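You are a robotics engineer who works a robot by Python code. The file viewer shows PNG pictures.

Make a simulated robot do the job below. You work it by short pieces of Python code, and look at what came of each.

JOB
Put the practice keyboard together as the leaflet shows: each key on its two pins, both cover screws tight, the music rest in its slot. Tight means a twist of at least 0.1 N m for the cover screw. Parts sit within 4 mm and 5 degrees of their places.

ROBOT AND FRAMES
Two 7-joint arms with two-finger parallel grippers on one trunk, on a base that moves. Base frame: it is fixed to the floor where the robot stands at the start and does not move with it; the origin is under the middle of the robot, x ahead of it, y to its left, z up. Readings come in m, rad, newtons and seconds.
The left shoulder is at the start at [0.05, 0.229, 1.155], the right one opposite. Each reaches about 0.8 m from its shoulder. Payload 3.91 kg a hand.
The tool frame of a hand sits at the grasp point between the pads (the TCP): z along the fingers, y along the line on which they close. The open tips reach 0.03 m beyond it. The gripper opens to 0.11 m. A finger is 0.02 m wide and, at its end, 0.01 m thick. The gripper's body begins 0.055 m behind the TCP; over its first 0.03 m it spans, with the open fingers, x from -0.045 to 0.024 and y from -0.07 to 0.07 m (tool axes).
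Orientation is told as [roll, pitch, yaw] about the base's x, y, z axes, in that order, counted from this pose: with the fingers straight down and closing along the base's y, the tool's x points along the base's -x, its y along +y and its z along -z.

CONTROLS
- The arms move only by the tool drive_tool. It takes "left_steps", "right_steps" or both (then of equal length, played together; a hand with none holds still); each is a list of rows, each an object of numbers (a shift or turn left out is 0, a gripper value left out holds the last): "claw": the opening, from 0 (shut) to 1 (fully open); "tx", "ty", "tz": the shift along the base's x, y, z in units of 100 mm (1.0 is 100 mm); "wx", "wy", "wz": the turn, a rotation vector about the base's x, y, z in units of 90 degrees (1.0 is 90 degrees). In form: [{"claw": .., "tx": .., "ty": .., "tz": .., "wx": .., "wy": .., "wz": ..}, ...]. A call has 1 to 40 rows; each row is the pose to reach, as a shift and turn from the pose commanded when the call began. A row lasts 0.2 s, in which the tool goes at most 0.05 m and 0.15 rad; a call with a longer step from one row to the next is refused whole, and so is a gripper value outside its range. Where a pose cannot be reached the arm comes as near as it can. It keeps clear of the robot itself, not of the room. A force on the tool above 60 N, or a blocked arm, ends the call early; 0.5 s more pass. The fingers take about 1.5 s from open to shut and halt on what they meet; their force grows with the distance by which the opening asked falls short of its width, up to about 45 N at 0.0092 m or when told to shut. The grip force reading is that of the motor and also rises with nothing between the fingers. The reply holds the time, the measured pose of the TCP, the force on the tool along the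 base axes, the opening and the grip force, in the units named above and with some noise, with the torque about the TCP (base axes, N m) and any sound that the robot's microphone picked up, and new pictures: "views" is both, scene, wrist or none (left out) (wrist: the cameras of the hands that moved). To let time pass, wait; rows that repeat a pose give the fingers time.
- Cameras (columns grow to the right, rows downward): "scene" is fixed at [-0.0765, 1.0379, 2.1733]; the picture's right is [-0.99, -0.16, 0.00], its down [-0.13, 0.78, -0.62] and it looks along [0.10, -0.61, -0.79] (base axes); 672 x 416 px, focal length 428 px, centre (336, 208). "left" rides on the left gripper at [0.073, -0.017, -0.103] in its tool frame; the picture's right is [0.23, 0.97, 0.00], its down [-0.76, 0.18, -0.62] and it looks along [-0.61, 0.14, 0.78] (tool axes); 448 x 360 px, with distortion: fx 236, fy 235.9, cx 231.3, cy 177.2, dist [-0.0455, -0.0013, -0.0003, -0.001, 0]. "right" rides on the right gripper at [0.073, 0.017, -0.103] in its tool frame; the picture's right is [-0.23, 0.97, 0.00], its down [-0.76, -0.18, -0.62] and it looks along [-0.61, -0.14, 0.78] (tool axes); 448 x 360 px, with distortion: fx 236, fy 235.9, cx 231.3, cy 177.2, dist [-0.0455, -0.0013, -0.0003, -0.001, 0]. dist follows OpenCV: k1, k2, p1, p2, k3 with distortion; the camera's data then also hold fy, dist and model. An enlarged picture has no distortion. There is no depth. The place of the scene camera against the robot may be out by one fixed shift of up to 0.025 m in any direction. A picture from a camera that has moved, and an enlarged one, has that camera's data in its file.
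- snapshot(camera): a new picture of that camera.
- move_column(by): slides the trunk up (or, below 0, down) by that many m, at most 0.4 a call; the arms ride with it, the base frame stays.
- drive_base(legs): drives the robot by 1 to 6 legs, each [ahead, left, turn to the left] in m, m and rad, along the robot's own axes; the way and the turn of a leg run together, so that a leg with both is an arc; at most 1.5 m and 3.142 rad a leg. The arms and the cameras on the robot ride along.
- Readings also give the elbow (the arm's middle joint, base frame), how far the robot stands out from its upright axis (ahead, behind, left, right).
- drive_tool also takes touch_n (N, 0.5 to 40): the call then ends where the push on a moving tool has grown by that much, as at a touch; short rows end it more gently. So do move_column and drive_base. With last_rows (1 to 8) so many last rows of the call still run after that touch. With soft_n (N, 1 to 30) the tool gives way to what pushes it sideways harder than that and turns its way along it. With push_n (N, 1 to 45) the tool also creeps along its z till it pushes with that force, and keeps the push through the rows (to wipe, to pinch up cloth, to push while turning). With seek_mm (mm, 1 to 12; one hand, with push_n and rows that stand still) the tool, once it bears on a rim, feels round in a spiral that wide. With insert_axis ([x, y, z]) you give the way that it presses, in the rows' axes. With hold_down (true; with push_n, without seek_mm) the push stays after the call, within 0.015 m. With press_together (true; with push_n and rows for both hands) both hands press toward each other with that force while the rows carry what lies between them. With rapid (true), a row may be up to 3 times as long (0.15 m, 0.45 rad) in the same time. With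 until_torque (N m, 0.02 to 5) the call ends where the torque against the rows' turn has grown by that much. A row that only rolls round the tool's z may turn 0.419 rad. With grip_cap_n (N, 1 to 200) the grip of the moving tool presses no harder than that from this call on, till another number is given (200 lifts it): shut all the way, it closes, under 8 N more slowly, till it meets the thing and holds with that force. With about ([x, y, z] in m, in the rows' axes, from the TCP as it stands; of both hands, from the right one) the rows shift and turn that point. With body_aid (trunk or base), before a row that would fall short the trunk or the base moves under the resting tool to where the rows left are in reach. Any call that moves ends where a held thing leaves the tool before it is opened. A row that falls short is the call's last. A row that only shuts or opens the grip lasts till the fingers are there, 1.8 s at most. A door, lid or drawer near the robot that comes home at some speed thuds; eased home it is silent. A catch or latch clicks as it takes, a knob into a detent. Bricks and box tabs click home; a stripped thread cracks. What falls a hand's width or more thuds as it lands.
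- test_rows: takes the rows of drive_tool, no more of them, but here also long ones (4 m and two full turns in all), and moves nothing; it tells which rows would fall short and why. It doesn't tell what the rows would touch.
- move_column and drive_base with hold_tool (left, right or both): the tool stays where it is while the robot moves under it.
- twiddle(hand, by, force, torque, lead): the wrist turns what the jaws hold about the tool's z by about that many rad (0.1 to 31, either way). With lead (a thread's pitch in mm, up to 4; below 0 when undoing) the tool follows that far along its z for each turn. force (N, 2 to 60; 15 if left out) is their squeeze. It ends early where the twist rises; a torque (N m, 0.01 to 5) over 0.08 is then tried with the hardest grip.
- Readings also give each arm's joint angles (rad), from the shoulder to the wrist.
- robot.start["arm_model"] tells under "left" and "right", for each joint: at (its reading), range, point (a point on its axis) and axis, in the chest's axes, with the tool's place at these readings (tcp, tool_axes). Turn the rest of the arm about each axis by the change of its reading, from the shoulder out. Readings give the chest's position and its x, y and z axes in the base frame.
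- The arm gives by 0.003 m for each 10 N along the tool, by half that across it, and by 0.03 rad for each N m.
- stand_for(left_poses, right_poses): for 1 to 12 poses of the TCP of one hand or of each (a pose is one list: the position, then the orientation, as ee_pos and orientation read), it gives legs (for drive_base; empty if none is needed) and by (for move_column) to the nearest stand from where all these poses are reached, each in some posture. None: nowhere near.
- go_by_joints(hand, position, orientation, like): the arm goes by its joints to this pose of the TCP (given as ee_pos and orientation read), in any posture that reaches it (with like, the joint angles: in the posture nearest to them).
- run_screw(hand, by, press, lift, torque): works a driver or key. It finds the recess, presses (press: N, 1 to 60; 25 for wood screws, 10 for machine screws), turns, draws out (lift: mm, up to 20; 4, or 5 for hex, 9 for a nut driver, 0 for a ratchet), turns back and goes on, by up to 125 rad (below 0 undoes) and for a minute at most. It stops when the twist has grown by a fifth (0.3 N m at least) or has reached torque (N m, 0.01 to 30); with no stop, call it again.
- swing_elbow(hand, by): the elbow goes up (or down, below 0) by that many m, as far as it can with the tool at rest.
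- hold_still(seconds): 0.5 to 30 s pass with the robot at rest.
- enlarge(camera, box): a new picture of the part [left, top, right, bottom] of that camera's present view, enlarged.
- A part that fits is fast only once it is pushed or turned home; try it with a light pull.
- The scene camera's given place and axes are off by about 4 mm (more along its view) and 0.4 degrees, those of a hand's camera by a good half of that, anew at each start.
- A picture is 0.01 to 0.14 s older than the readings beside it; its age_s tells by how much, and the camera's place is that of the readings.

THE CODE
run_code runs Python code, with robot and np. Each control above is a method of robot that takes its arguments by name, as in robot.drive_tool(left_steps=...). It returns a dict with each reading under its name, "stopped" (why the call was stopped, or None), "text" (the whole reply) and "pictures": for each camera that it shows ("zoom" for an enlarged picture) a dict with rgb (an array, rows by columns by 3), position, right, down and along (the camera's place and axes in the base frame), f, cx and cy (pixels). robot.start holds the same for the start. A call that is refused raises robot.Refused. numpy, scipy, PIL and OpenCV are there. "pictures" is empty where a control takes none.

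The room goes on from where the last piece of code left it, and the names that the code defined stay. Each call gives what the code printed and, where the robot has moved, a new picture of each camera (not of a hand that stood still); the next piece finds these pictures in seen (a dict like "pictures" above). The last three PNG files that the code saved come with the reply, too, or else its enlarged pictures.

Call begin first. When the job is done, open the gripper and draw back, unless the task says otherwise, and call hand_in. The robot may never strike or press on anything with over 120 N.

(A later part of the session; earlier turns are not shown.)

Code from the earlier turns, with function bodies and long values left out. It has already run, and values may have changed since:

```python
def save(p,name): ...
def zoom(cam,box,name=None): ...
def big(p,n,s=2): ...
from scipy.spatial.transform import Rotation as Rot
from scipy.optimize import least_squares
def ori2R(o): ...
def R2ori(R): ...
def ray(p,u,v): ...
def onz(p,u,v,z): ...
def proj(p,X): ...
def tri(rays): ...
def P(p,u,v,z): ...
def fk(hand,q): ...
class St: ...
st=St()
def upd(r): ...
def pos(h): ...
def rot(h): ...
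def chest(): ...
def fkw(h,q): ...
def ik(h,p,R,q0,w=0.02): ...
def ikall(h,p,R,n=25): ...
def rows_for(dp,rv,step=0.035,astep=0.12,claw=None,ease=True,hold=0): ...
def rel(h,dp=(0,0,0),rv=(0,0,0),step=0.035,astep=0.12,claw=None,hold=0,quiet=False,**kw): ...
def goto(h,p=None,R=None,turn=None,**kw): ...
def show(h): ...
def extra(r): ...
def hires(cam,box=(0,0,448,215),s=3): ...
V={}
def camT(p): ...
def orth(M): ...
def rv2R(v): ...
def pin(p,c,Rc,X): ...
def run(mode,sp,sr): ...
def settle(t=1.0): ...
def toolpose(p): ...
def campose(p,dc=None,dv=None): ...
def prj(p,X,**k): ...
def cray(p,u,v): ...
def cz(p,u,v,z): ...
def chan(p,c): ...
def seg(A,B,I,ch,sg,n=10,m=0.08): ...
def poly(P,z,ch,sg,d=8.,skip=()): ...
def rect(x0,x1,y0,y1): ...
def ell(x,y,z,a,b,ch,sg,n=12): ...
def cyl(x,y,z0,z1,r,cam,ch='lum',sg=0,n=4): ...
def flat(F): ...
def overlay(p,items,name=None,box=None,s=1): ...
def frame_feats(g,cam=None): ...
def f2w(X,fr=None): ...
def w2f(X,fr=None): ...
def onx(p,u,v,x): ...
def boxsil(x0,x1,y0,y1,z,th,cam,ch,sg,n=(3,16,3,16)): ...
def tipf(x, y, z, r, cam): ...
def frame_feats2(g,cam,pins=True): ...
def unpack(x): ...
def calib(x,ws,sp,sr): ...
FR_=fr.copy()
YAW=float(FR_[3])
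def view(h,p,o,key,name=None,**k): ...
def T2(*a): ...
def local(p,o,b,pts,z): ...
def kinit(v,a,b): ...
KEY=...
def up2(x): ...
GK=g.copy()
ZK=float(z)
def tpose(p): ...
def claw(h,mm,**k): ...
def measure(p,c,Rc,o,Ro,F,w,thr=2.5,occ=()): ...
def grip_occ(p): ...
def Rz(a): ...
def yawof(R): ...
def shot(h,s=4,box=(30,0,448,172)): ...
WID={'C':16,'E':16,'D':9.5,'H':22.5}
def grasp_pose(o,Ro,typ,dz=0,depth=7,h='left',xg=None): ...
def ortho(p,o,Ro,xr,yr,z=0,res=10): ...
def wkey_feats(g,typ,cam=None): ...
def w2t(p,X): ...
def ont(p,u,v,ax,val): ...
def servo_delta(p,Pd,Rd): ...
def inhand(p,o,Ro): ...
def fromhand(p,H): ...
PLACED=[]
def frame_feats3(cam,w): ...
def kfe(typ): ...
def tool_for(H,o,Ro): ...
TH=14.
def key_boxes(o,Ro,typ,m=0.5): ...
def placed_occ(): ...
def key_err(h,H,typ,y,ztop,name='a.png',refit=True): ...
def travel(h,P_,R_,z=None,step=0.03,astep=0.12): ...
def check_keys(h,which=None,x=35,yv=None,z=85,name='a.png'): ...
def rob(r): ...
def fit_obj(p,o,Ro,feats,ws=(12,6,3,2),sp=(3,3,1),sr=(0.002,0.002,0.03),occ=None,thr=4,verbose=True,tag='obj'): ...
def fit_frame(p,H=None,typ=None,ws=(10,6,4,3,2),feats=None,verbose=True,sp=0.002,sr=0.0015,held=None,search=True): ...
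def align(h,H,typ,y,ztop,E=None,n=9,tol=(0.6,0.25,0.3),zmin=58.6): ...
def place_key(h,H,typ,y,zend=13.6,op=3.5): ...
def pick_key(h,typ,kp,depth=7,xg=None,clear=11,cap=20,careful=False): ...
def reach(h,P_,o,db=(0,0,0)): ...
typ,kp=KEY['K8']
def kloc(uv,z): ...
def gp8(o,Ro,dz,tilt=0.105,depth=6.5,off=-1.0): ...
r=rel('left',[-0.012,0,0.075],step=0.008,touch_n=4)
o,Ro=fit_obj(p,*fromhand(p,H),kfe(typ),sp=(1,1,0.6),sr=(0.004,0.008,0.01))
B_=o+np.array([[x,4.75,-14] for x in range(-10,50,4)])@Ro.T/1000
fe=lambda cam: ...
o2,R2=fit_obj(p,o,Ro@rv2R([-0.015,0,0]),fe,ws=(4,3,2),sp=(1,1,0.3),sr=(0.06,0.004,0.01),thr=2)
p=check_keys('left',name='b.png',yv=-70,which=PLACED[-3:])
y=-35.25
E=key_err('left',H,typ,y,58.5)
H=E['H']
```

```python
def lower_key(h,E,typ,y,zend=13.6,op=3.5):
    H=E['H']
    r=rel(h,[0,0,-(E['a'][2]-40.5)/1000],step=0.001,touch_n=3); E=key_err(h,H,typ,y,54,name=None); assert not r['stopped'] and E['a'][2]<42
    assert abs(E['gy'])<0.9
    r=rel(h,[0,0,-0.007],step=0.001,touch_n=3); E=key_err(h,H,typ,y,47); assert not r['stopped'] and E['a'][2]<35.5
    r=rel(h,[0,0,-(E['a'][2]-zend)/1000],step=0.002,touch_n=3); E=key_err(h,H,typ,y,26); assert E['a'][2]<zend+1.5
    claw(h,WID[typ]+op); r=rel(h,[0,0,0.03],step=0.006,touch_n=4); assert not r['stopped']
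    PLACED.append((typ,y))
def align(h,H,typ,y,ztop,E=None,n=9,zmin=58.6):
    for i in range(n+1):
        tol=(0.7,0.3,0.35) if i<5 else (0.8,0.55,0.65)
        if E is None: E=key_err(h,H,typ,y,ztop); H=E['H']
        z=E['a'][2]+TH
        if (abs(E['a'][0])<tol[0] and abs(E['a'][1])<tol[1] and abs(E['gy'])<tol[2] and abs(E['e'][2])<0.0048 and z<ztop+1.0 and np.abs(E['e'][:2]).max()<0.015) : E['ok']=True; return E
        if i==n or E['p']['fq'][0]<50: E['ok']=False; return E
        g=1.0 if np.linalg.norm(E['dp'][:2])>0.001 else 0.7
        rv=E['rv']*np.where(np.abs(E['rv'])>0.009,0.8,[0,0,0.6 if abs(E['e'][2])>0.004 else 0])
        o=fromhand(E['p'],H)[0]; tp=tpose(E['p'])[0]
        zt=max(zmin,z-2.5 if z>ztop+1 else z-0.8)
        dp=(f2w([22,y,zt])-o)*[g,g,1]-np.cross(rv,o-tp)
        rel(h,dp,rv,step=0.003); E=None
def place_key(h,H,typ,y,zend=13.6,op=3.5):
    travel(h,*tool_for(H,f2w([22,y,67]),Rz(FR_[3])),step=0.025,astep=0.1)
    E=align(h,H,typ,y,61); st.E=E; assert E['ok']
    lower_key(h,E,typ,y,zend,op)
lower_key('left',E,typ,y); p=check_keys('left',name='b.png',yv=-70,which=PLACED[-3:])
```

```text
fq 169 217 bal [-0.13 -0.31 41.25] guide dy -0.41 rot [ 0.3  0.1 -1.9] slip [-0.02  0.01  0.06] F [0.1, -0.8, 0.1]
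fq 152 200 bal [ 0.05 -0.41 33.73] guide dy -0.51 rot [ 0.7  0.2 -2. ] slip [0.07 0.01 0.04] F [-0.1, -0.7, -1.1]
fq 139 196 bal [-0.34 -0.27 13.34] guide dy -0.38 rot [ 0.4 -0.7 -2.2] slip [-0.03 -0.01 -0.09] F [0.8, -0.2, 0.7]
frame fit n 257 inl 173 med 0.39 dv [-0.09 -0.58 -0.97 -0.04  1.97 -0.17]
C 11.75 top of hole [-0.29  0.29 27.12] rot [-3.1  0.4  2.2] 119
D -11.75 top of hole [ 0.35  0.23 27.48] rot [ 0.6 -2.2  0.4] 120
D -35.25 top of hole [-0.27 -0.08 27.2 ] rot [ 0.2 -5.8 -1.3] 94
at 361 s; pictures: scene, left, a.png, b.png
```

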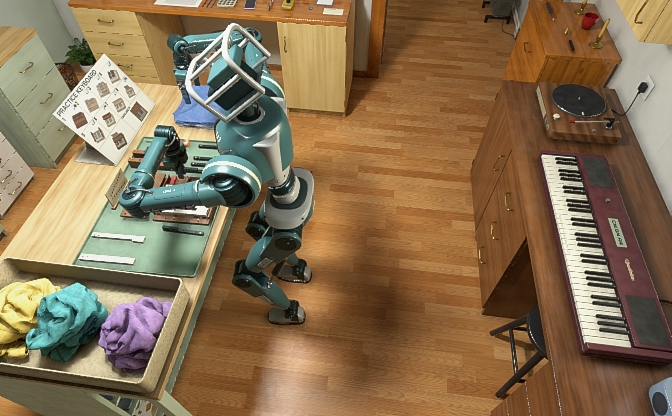

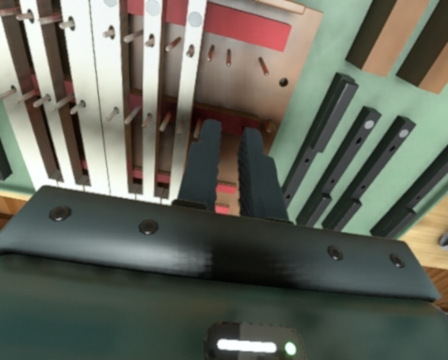

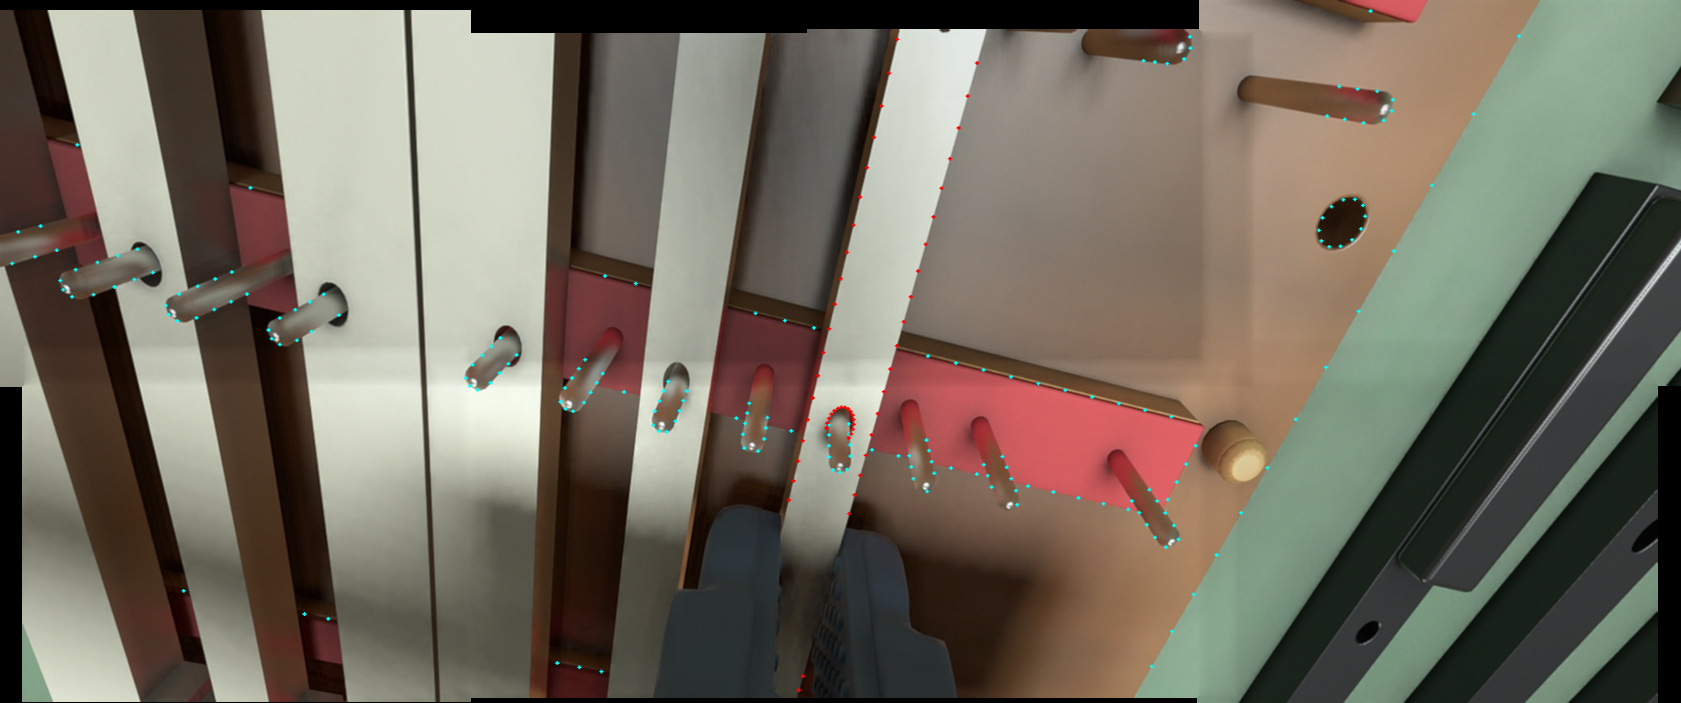

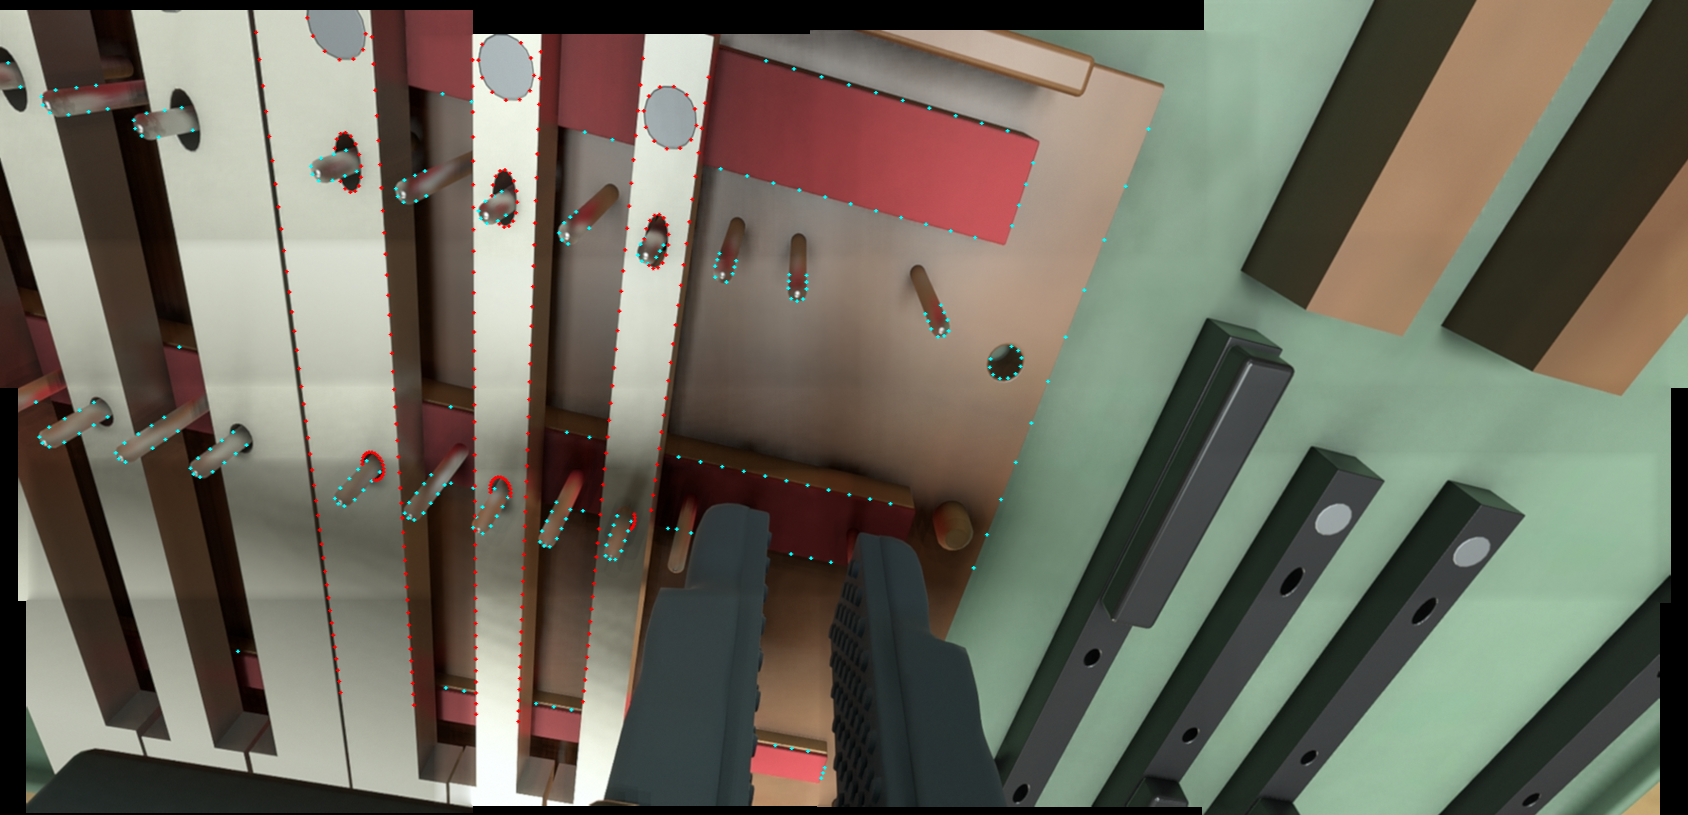

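```python
typ,kp=KEY['K2']; H=pick_key('left',typ,kp)
place_key('left',H,typ,-58.75); p=check_keys('left',name='b.png',yv=-95,which=PLACED[-3:])
```

```text
obj fit n 103 inl 102 med 0.13 d [-0.43 -0.8  -1.53  0.05  0.3   0.08]
obj fit n 86 inl 81 med 0.19 d [-0.68  0.54  0.61  0.03  0.31 -1.  ]
last move [ -0.4906  -0.1696 -12.7735] [1.3394 1.0445 1.5865]
obj fit n 64 inl 56 med 0.17 d [-0.19  0.6  -1.2   0.06  0.19 -2.13]
left pos [0.8534, 0.2624, 0.8601] ori [0.0, -0.005, -3.086] F [-0.5, 0.1, -0.6] M [0.0, 0.02, -0.01] open 0.0151 grip 15.8 q [1.269, 0.7, -1.459, 1.391, -1.778, 1.449, 0.696]
obj fit n 59 inl 58 med 0.18 d [-0.09 -0.01 -0.3   0.2   2.32 -0.35]
in hand [27.7502 -3.0717 22.4881] [3.0782 2.2332 1.2862]
fq 113 161 bal [ 0.19  0.97 52.59] guide dy 1.24 rot [-1.3  2.6  5.3] slip [ 0.09 -0.07 -0.22] F [0.1, -0.5, -0.4]
fq 110 157 bal [ 0.29 -0.29 50.54] guide dy -0.46 rot [-1.4  3.5 -3.5] slip [ 0.03 -0.01 -0.08] F [0.2, -0.4, -0.2]
fq 105 154 bal [ 0.32 -0.31 47.93] guide dy -0.47 rot [-1.4  4.6 -3.2] slip [ 0.01 -0.01 -0.04] F [0.6, 0.2, -0.2]
fq 109 152 bal [ 0.31 -0.3  46.82] guide dy -0.46 rot [-1.6  5.7 -3.2] slip [ 0.01 -0.01 -0.03] F [0.0, 0.4, 0.2]
fq 102 150 bal [-0.75 -0.43 45.74] guide dy -0.59 rot [-1.4  6.7 -3.2] slip [ 0.   -0.   -0.01] F [-0.4, 0.6, -0.3]
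fq 105 154 bal [ 0.13  0.68 45.64] guide dy 0.53 rot [-1.3  7.5 -3.1] slip [ 0.   -0.01 -0.01] F [0.0, 0.4, -1.6]
fq 101 146 bal [ 0.19 -0.38 44.53] guide dy -0.52 rot [-1.4  8.8 -2.9] slip [ 0. -0. -0.] F [-0.3, 0.0, -0.2]
fq 102 146 bal [ 0.07 -0.25 40.51] guide dy -0.38 rot [-1.3  9.7 -2.6] slip [-0.   -0.   -0.01] F [-0.1, -0.1, -0.5]
fq 101 145 bal [ 0.08 -0.25 33.17] guide dy -0.38 rot [-1.2  9.9 -2.6] slip [-0.   -0.01  0.  ] F [0.3, -0.3, -0.5]
fq 95 147 bal [-0.29 -0.39 13.55] guide dy -0.49 rot [-1.7 10.1 -2.1] slip [-0.   -0.01  0.1 ] F [0.2, 0.1, 0.2]
frame fit n 214 inl 141 med 0.43 dv [-0.67 -0.92 -0.88  1.38  2.01 -0.35]
D -11.75 top of hole [ 0.29  0.25 27.3 ] rot [ 5.  -1.  -0.1] 115
D -35.25 top of hole [-0.29  0.19 27.4 ] rot [ 3.4 -1.  -6.9] 122
E -58.75 top of hole [ 0.05 -0.05 25.8 ] rot [-5.4  8.6 -1.9] 83
at 399 s; pictures: scene, left, a.png, b.png
```

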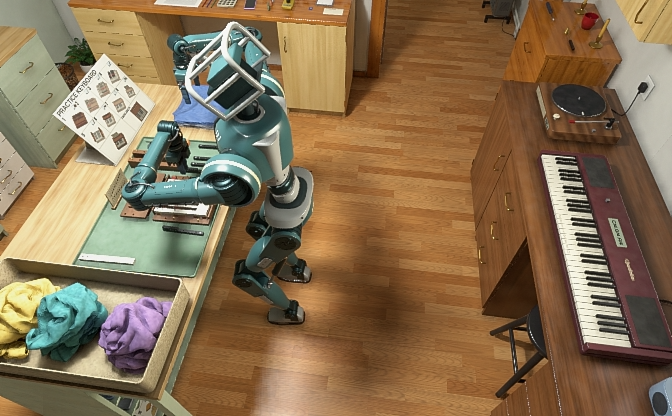

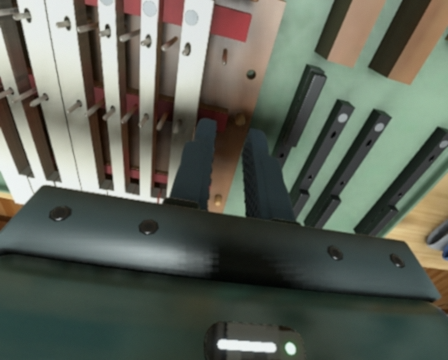

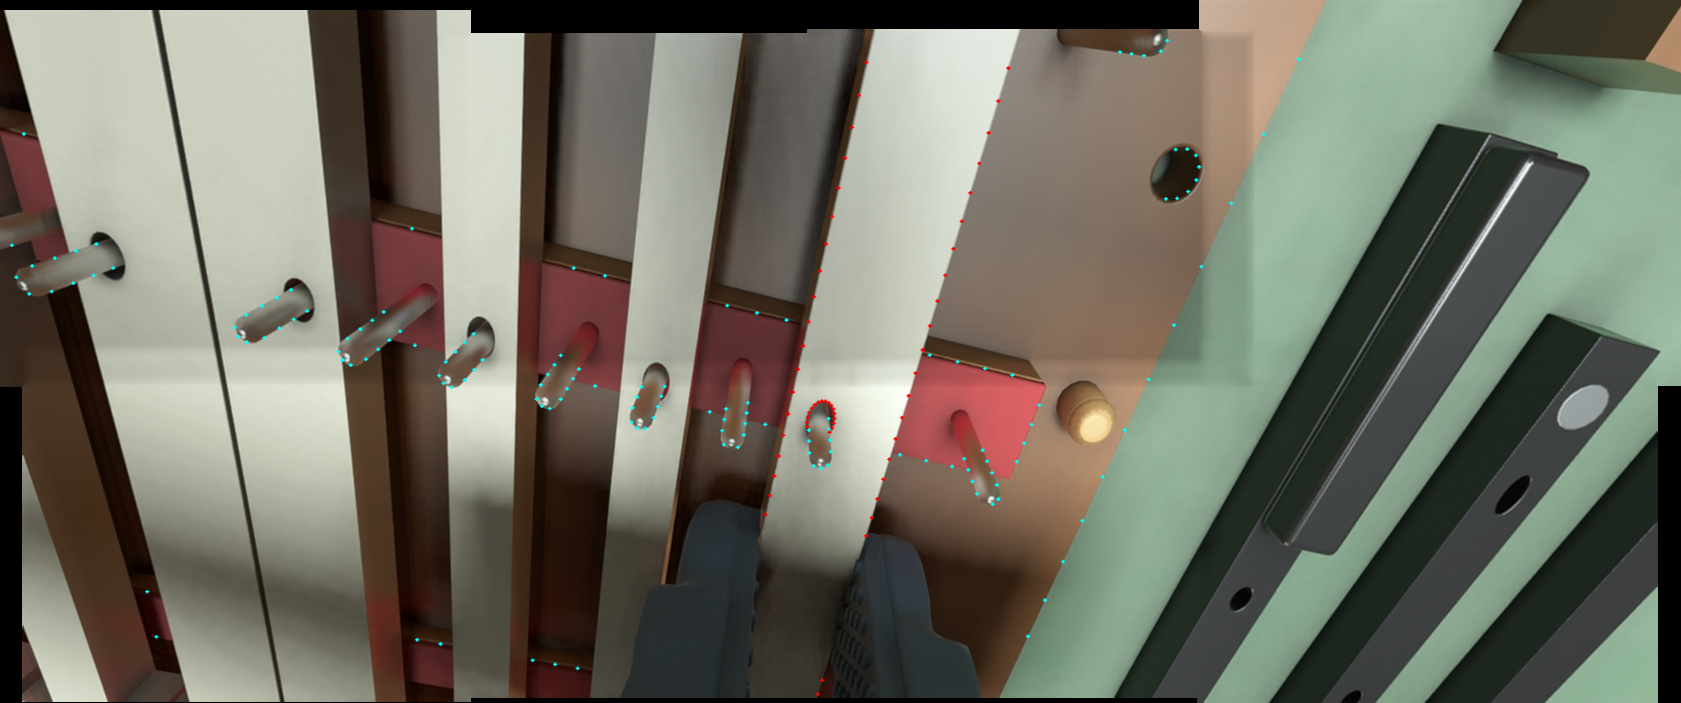

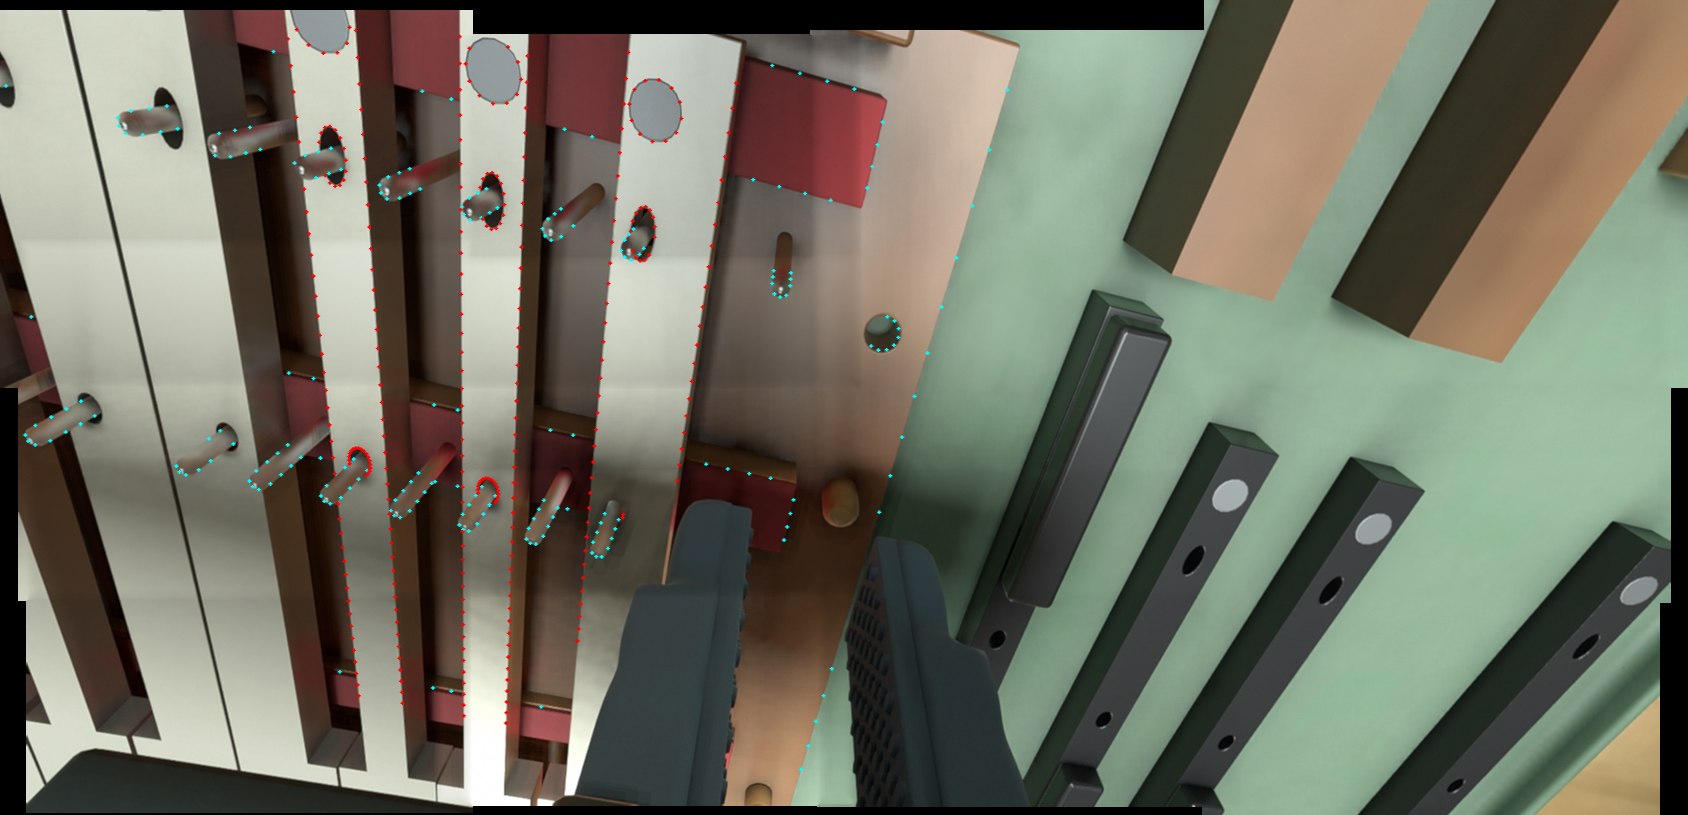

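```python
typ,kp=KEY['K4']; H=pick_key('left',typ,kp,clear=9,depth=6.5)
goto('left',[0.78,0.22,0.975])
place_key('left',H,typ,-82.25,zend=21.2,op=4); p=check_keys('left',name='b.png',yv=-115,which=PLACED[-3:])
```

```text
obj fit n 104 inl 104 med 0.11 d [-0.99 -0.52 -1.31  0.05  0.38 -0.86]
obj fit n 80 inl 76 med 0.2 d [-0.06 -0.01 -0.87  0.04  0.18  0.97]
last move [ -0.214    0.5488 -12.8389] [ 0.4764  0.6185 -1.8941]
obj fit n 63 inl 54 med 0.18 d [ 0.34  1.26  0.46  0.02  0.28 -3.23]
left pos [0.8474, 0.3596, 0.8606] ori [-0.004, -0.002, -3.089] F [-0.4, 0.1, 1.2] M [0.0, -0.01, 0.0] open 0.0218 grip 16.9 q [1.244, 0.86, -1.443, 1.326, -1.752, 1.405, 0.473]
obj fit n 59 inl 55 med 0.23 d [-0.03 -0.02 -0.27  0.19  2.08 -0.65]
in hand [28.4167  0.1106 22.166 ] [-4.5898 -1.4019  1.4201]
fq 85 122 bal [-1.52  1.23 53.71] guide dy 1.50 rot [ 1.1 -3.   5.4] slip [-0.04  0.03  0.18] F [-0.1, 0.3, 0.0]
fq 85 120 bal [-0.13  0.15 51.19] guide dy 0.40 rot [ 1.1 -1.5  5. ] slip [-0.   -0.    0.01] F [-0.7, 0.4, -0.8]
fq 81 117 bal [ 0.07 -0.55 48.28] guide dy -0.73 rot [ 1.2  0.1 -3.5] slip [-0. -0.  0.] F [-0.5, -0.1, 0.2]
fq 80 116 bal [ 0.01 -0.6  46.17] guide dy -0.80 rot [ 1.9  1.3 -4. ] slip [ 0.01 -0.01 -0.03] F [0.4, -0.1, 0.0]
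fq 77 117 bal [-0.12  0.46 45.03] guide dy 0.27 rot [ 1.6  2.7 -3.8] slip [ 0.01 -0.   -0.02] F [-0.1, -0.2, -0.2]
fq 83 119 bal [ 0.56  0.04 44.8 ] guide dy -0.14 rot [ 1.3  3.6 -3.6] slip [ 0.01 -0.   -0.02] F [-0.4, -0.5, -0.3]
fq 81 116 bal [ 0.38  0.07 40.6 ] guide dy -0.12 rot [ 2.1  5.  -3.8] slip [-0.   -0.   -0.01] F [0.3, 0.6, 0.2]
fq 73 111 bal [ 0.6   0.09 33.26] guide dy -0.07 rot [ 1.4  4.6 -3.1] slip [ 0.01 -0.01 -0.04] F [0.1, 0.1, -0.7]
fq 78 107 bal [-0.22 -0.02 21.96] guide dy -0.15 rot [ 1.3  5.  -2.5] slip [ 0.09 -0.05 -0.18] F [-0.8, 0.7, 0.2]
frame fit n 176 inl 120 med 0.45 dv [ 1.46 -0.46 -0.43  1.86  0.31  0.27]
D -35.25 top of hole [-0.27  0.17 27.39] rot [ 5.9 -1.1 -6.7] 122
E -58.75 top of hole [ 0.2  -0.12 26.69] rot [-23.4   5.7  -0.7] 113
H -82.25 top of hole [ 0.58  0.27 26.39] rot [-0.7  8.8 -1.5] 75
at 437 s; pictures: scene, left, a.png, b.png
```

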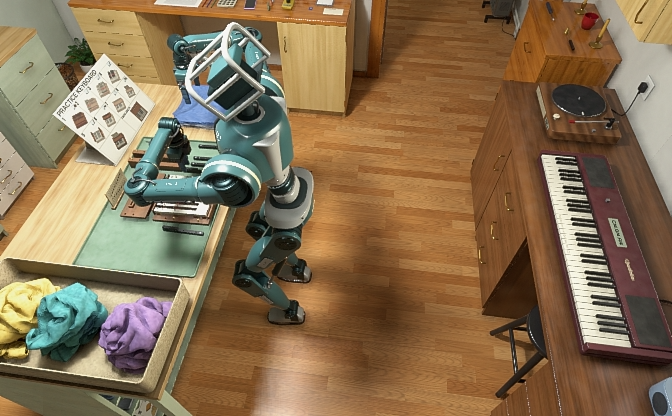

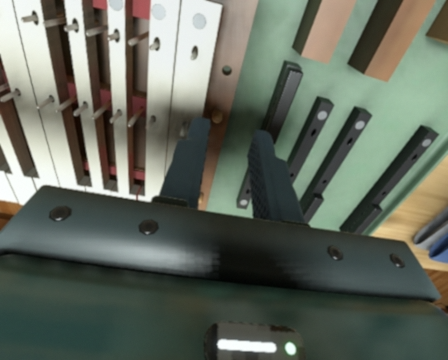

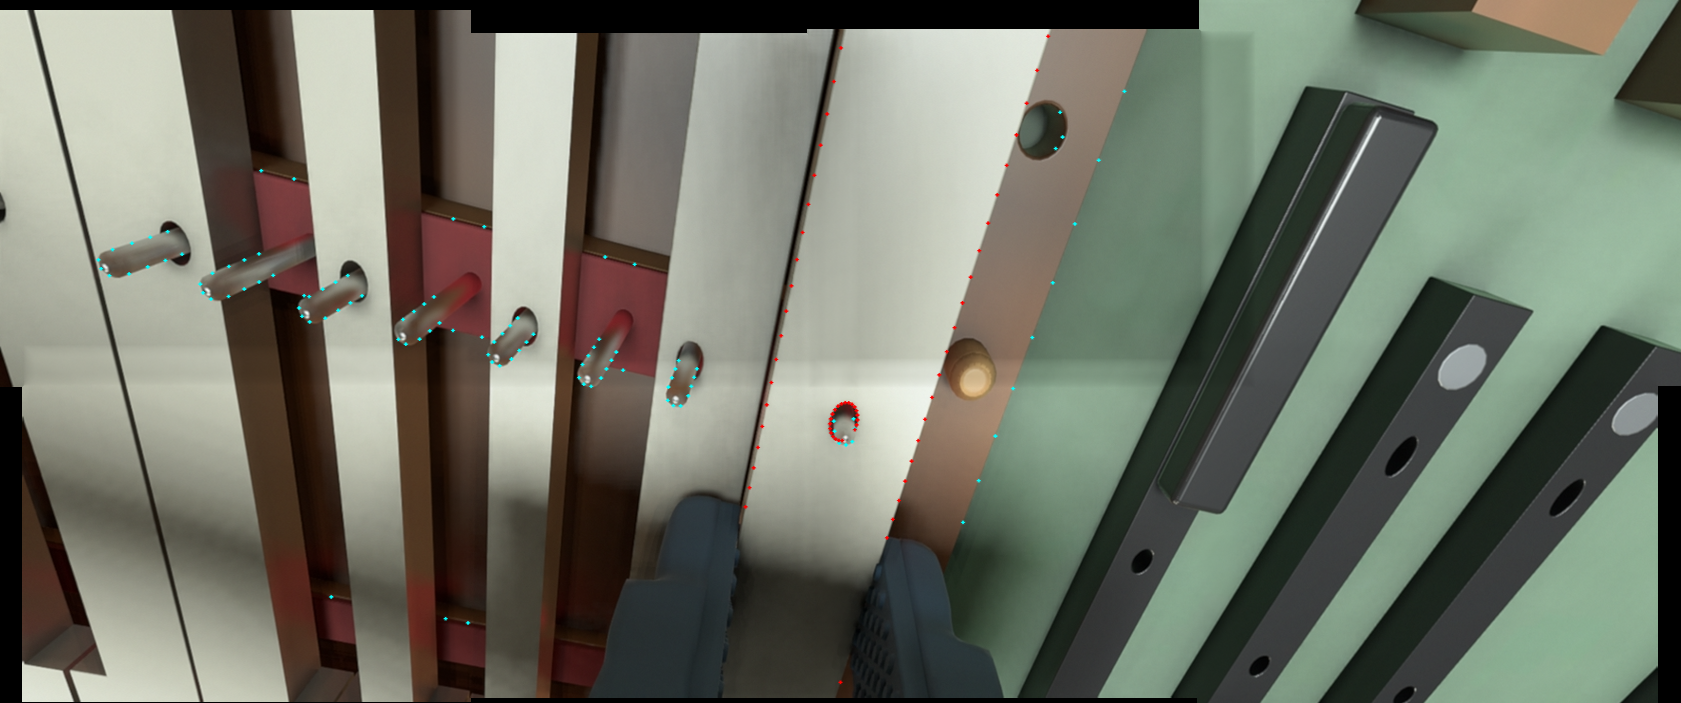

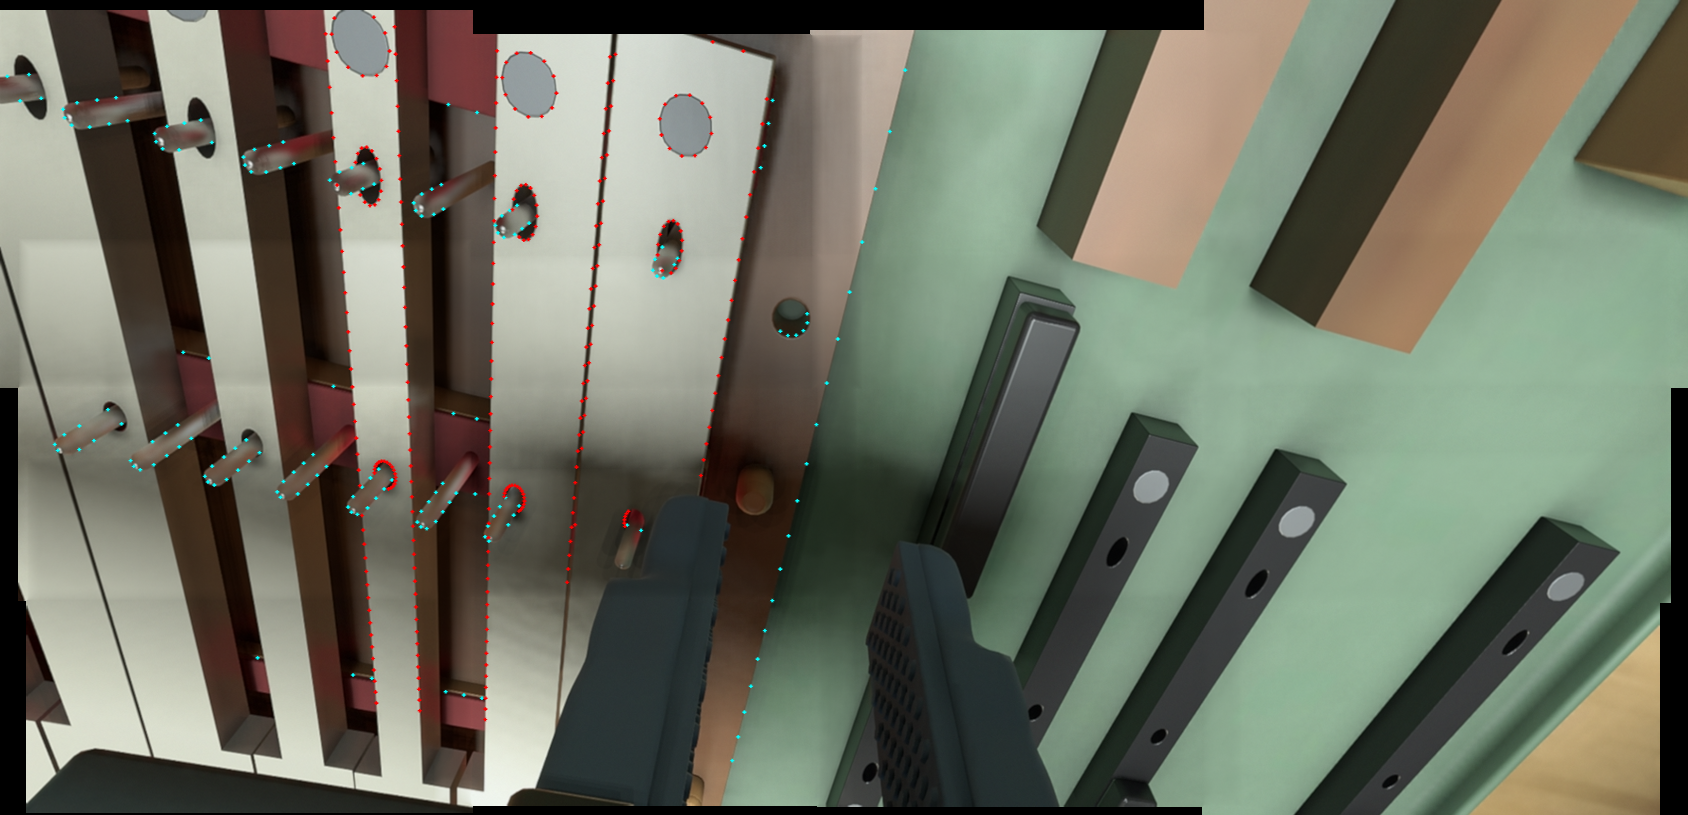

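```python
def view2(h,P_,o,key,name=None,s=4,box=(30,0,448,200)):
    goto(h,P_,o); settle(0.8); V[key]=hires(h,box,s)
    if name: save(V[key],name)
    return V[key]
claw('left',60)
goto('right',[0.66,-0.42,1.10])
view2('left',[0.69,-0.13,0.975],[0,0,YAW+np.pi],'NA','a.png'); show('left'); fit_frame(V['NA'])
view2('left',[0.66,-0.12,0.975],[0,0,YAW+np.pi/2],'NB','b.png'); show('left'); fit_frame(V['NB'])
```

```text
left pos [0.688, -0.1312, 0.9775] ori [0.001, 0.003, -3.087] F [-1.1, 0.7, -0.5] M [-0.01, 0.01, 0.0] open 0.0598 grip 0.2 q [1.449, -0.183, -1.457, 1.484, -1.707, 1.693, 1.656]
frame fit n 71 inl 40 med 0.49 dv [ 0.82 -0.02  0.85 -0.16  1.29  0.07]
left pos [0.6615, -0.1203, 0.9734] ori [-0.003, -0.003, 1.628] F [-0.6, -0.3, -0.4] M [0.02, -0.02, 0.01] open 0.0598 grip 0.1 q [1.491, -0.145, -1.515, 1.611, -1.649, 1.642, 0.188]
frame fit n 18 inl 16 med 0.12 dv [-0.45 -1.31  1.24 -0.18  0.12  0.2 ]
at 445 s; pictures: scene, right, left, a.png, b.png
```

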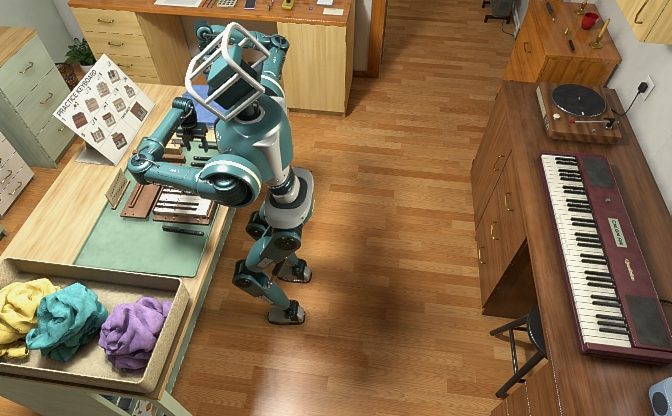

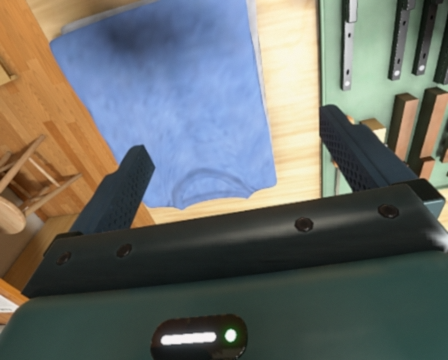

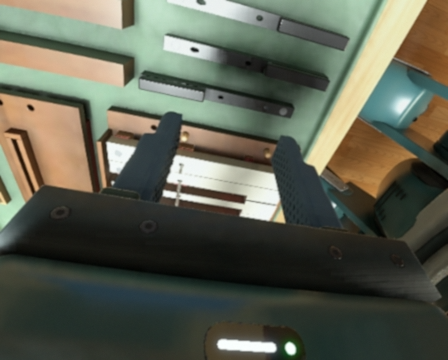

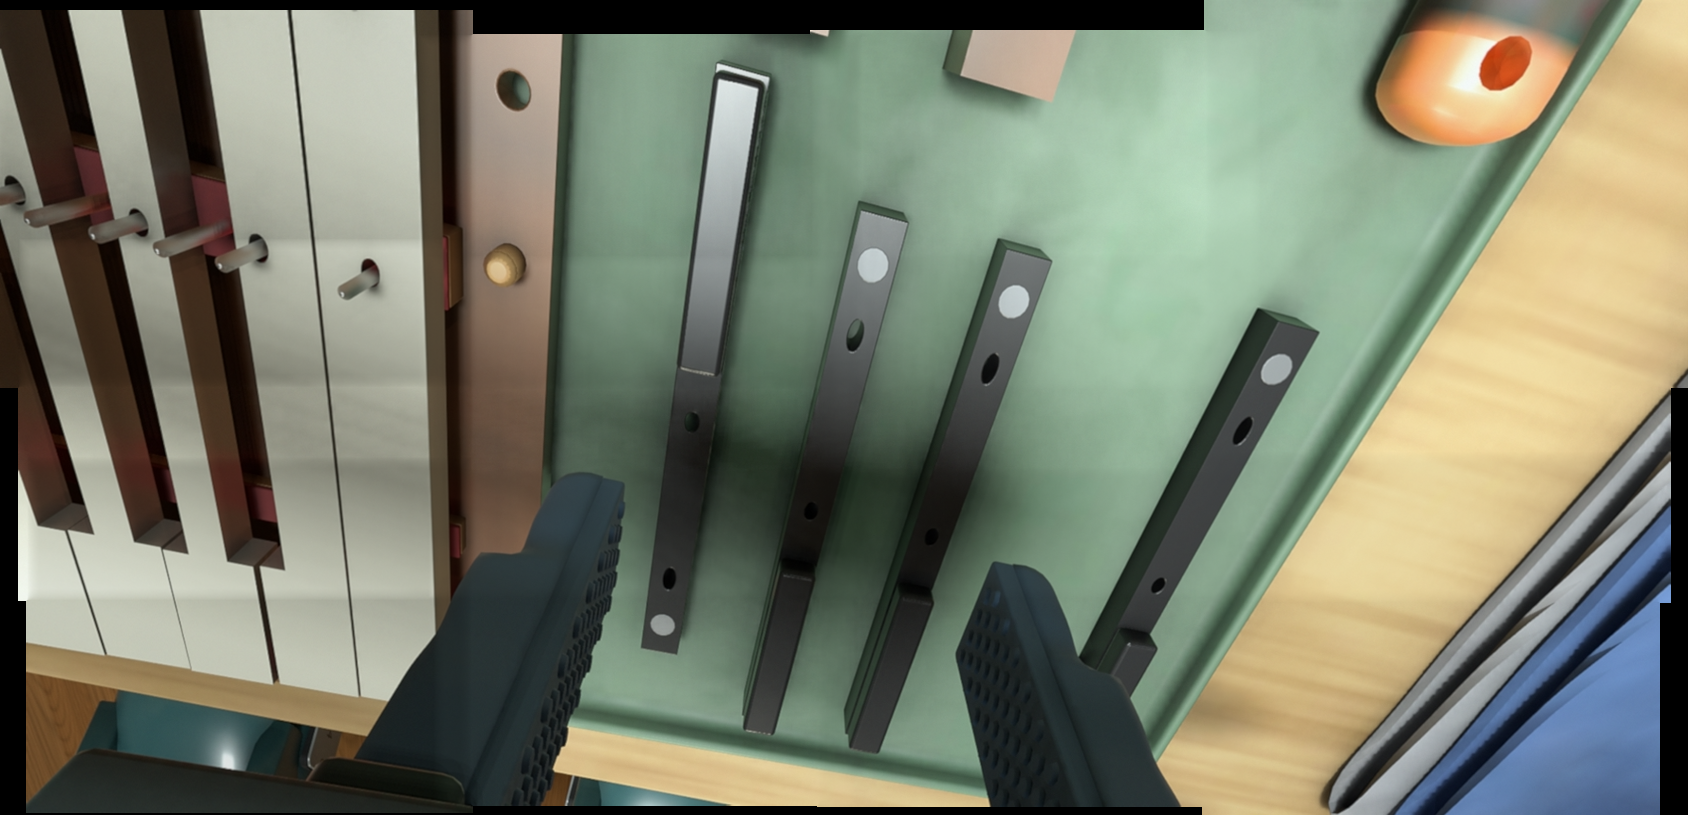

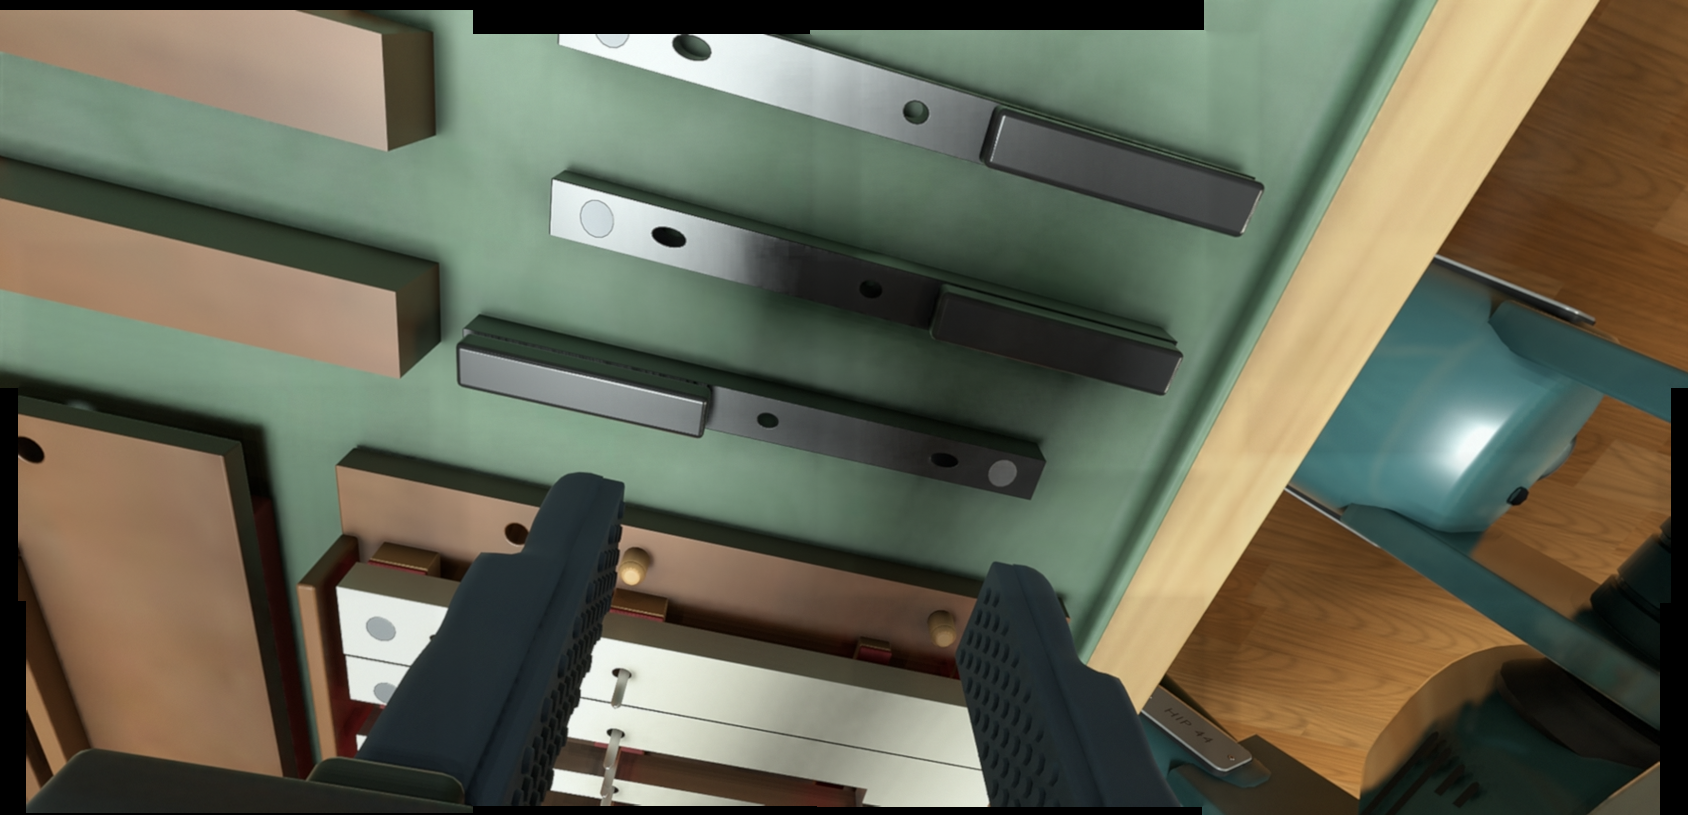

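```python
V['NB']['dv']=None
print(T2('NA',(718,75),'NB',(461,383)),T2('NA',(761,85),'NB',(461,347)),T2('NA',(680,370),'NB',(700,434)),T2('NA',(692,421),'NB',(767,420)),T2('NA',(811,511),'NB',(871,289)))
local(V['NB'],(871,289),(669,237),[(553,179),(550,234),(597,218),(930,328),(1172,340)],ZK)
local(V['NB'],(767,420),(944,460),[(1045,460),(1031,499),(465,329),(712,385),(1002,473)],ZK)
local(V['NB'],(767,420),(944,460),[(459,346),(458,384),(703,437),(708,398)],ZK+0.010)
```

```text
(array([ 0.7429, -0.0942,  0.8455]), array([1.2, 1.2])) (array([ 0.7436, -0.1033,  0.8452]), array([1.5, 1.5])) (array([ 0.6807, -0.0988,  0.8472]), array([0.7, 0.7])) (array([ 0.6644, -0.104 ,  0.8369]), array([1., 1.])) (array([ 0.648 , -0.1434,  0.8374]), array([1.1, 1.1]))
len 49.94949718838522 yaw 0.05710343572445486 [ 0.6476 -0.1432  0.8407]
[[ 77.4636  77.567   66.9712 -16.995  -77.9677]
 [ -5.7322   5.8247  -0.0971   5.338   -5.9872]]
len 50.03848717720473 yaw -3.0794925738358807 [ 0.6638 -0.1046  0.8407]
[[ 77.3536  77.9379 -78.9547 -15.8994  67.0765]
 [  6.2551  -5.4565   5.6826   5.8593   0.0297]]
len 47.91464089559363 yaw -3.0794925738358807 [ 0.6644 -0.1082  0.8507]
[[-77.0878 -77.4928 -15.4128 -15.7034]
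 [  1.0634  -8.4013  -8.1156   2.1741]]
at 445 s; pictures: none, as the robot has not moved
```

```python
GB=np.array([6.,-80,78,5.5,-79,-16,9.])
def bkey_feats(cam,g=None,cap=True):
    hw,x0,x1,cw,c0,c1,chh=GB if g is None else g; F=[]
    for s in (1,-1):
        if s*cam[1]>hw+3:
            F+=[seg([x0,s*hw,-TH],[x1,s*hw,-TH],[0,0,1],'rgb',0,40,0.03)]
            if s*cam[1]>hw+9: F+=[seg([c1+4,s*hw,0],[x1,s*hw,0],[0,-s,0],'loglum',0,20,0.03)]
        else:
            F+=[seg([c1+4,s*hw,0],[x1,s*hw,0],[0,-s,0],'rgb',0,34,0.03)]
            if cap and s*cam[1]<-10: F+=[seg([c0,s*cw,chh-0.3],[c1,s*cw,chh-0.3],[0,-s,0],'rgb',0,12,0.1)]
    F+=[ell(0,0,0,2.8,1.92,'loglum',0,24),ell(50,0,0,4.0,1.93,'loglum',0,16),ell(67,0,0,3.95,3.95,'rgb',0,12)]
    F+=[seg([x1,-hw,-TH*(cam[0]>x1)],[x1,hw,-TH*(cam[0]>x1)],[-1,0,0],'rgb',0,4,.2)]
    if cap and cam[0]>c0+30: F+=[seg([c0,-cw,chh-0.3],[c0,cw,chh-0.3],[1,0,0],'rgb',0,4,.25)]
    if cam[0]<x0-5: F+=[seg([x0,-hw,-TH],[x0,hw,-TH],[0,0,1],'rgb',0,4,.2)]
    return F
V['NA']['dv']=None
BK=dict(B1=kinit('NA',(692,421),(669,578)),B2=kinit('NA',(811,511),(855,335)),B3=kinit('NA',(931,537),(990,368)),B4=kinit('NA',(1158,585),(1242,431)),B5=kinit('KA',(722,386),(695,481)))
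items=[]
for k in BK:
    BK[k][2]=ZK
    for v in (('NA','NB') if k in('B1','B2','B3') else ('NA',) if k=='B4' else ('KA','KB')):
        p=V[v]; o,Ro=fit_obj(p,BK[k][:3],Rz(BK[k][3]),lambda cam:bkey_feats(cam,cap=False),ws=(14,8,4,3,2),sp=(3,3,1.5),thr=2); print(k,v,o,yawof(Ro))
        if v in('NA','KA'): kk=np.r_[o[:2],ZK,yawof(Ro)]
        c,Rc=campose(p); cam=(c-o)@Ro*1000; F=bkey_feats(cam); q,n,ok=measure(p,c,Rc,o,Ro,F,5,thr=2,occ=grip_occ(p)); X=flat(F)[0]
        Jm=np.stack([np.sum((prj(p,o+flat(bkey_feats(cam,GB+0.01*np.eye(7)[j]))[0]@Ro.T/1000)-prj(p,o+X@Ro.T/1000))*n,1)/0.01 for j in range(7)],1)
        items.append((Jm[ok],np.sum((q-prj(p,o+X@Ro.T/1000))*n,1)[ok]))
    BK[k]=kk
Jm=np.vstack([i[0] for i in items]); e=np.concatenate([i[1] for i in items])
s=least_squares(lambda d:np.r_[rob((Jm@d-e)/0.7),d/1.0],np.zeros(7)); print(GB+s.x)
p=V['NB']; o,Ro=fit_obj(p,BK['B1'][:3],Rz(BK['B1'][3]),lambda cam:bkey_feats(cam,cap=False),ws=(14,8,4,3,2),sp=(3,3,1.5),thr=2)
overlay(p,[(prj(p,o+flat(bkey_feats((campose(p)[0]-o)@Ro*1000,GB+s.x))[0]@Ro.T/1000),(255,0,0))],'a.png',box=(420,280,1080,520),s=2.4);
```

```text
obj fit n 117 inl 82 med 0.3 d [ 1.73 -0.3  -3.38  0.14 -0.44  3.02]
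B1 NA [ 0.6646 -0.1045  0.8373] -3.0769687908052634
obj fit n 147 inl 140 med 0.18 d [ 2.64 -0.71 -1.01 -0.19 -0.09  2.8 ]
B1 NB [ 0.6637 -0.1042  0.8397] -3.0771847732858992
obj fit n 127 inl 95 med 0.37 d [-0.5   0.01 -1.52  0.5   0.31 -2.99]
B2 NA [ 0.6496 -0.1434  0.8392] 0.05587568221346643
obj fit n 148 inl 122 med 0.14 d [-2.38  0.47 -0.89 -0.35  0.1  -1.95]
B2 NB [ 0.6477 -0.1431  0.8398] 0.05691921621409043
obj fit n 142 inl 133 med 0.21 d [-0.59 -0.51 -2.09 -0.71  0.11 -1.12]
B3 NA [ 0.6515 -0.1806  0.8386] 0.05680122703848593
obj fit n 89 inl 38 med 0.87 d [-2.27  0.64 -1.6   0.91 -0.1  -8.44]
B3 NB [ 0.6498 -0.1796  0.8391] 0.04947826971614428
obj fit n 136 inl 109 med 0.33 d [-0.91 -1.6  -2.95 -0.69  0.08 -0.6 ]
B4 NA [ 0.6557 -0.2552  0.8377] 0.05718391449389042
obj fit n 70 inl 31 med 0.86 d [  2.81   1.94  -4.46   0.02   0.18 -47.72]
B5 KA [0.6502 0.2656 0.8362] 3.13997161815472
obj fit n 122 inl 109 med 0.11 d [ 1.98 -0.85  0.47 -0.6   0.18  1.72]
B5 KB [0.6509 0.2685 0.8412] -3.0937737625972423
[  5.9603 -79.9974  77.9614   5.3405 -78.5549 -16.       9.4779]
obj fit n 147 inl 140 med 0.18 d [ 0.91 -0.41 -1.01 -0.19 -0.1  -0.21]
at 445 s; pictures: a.png
```

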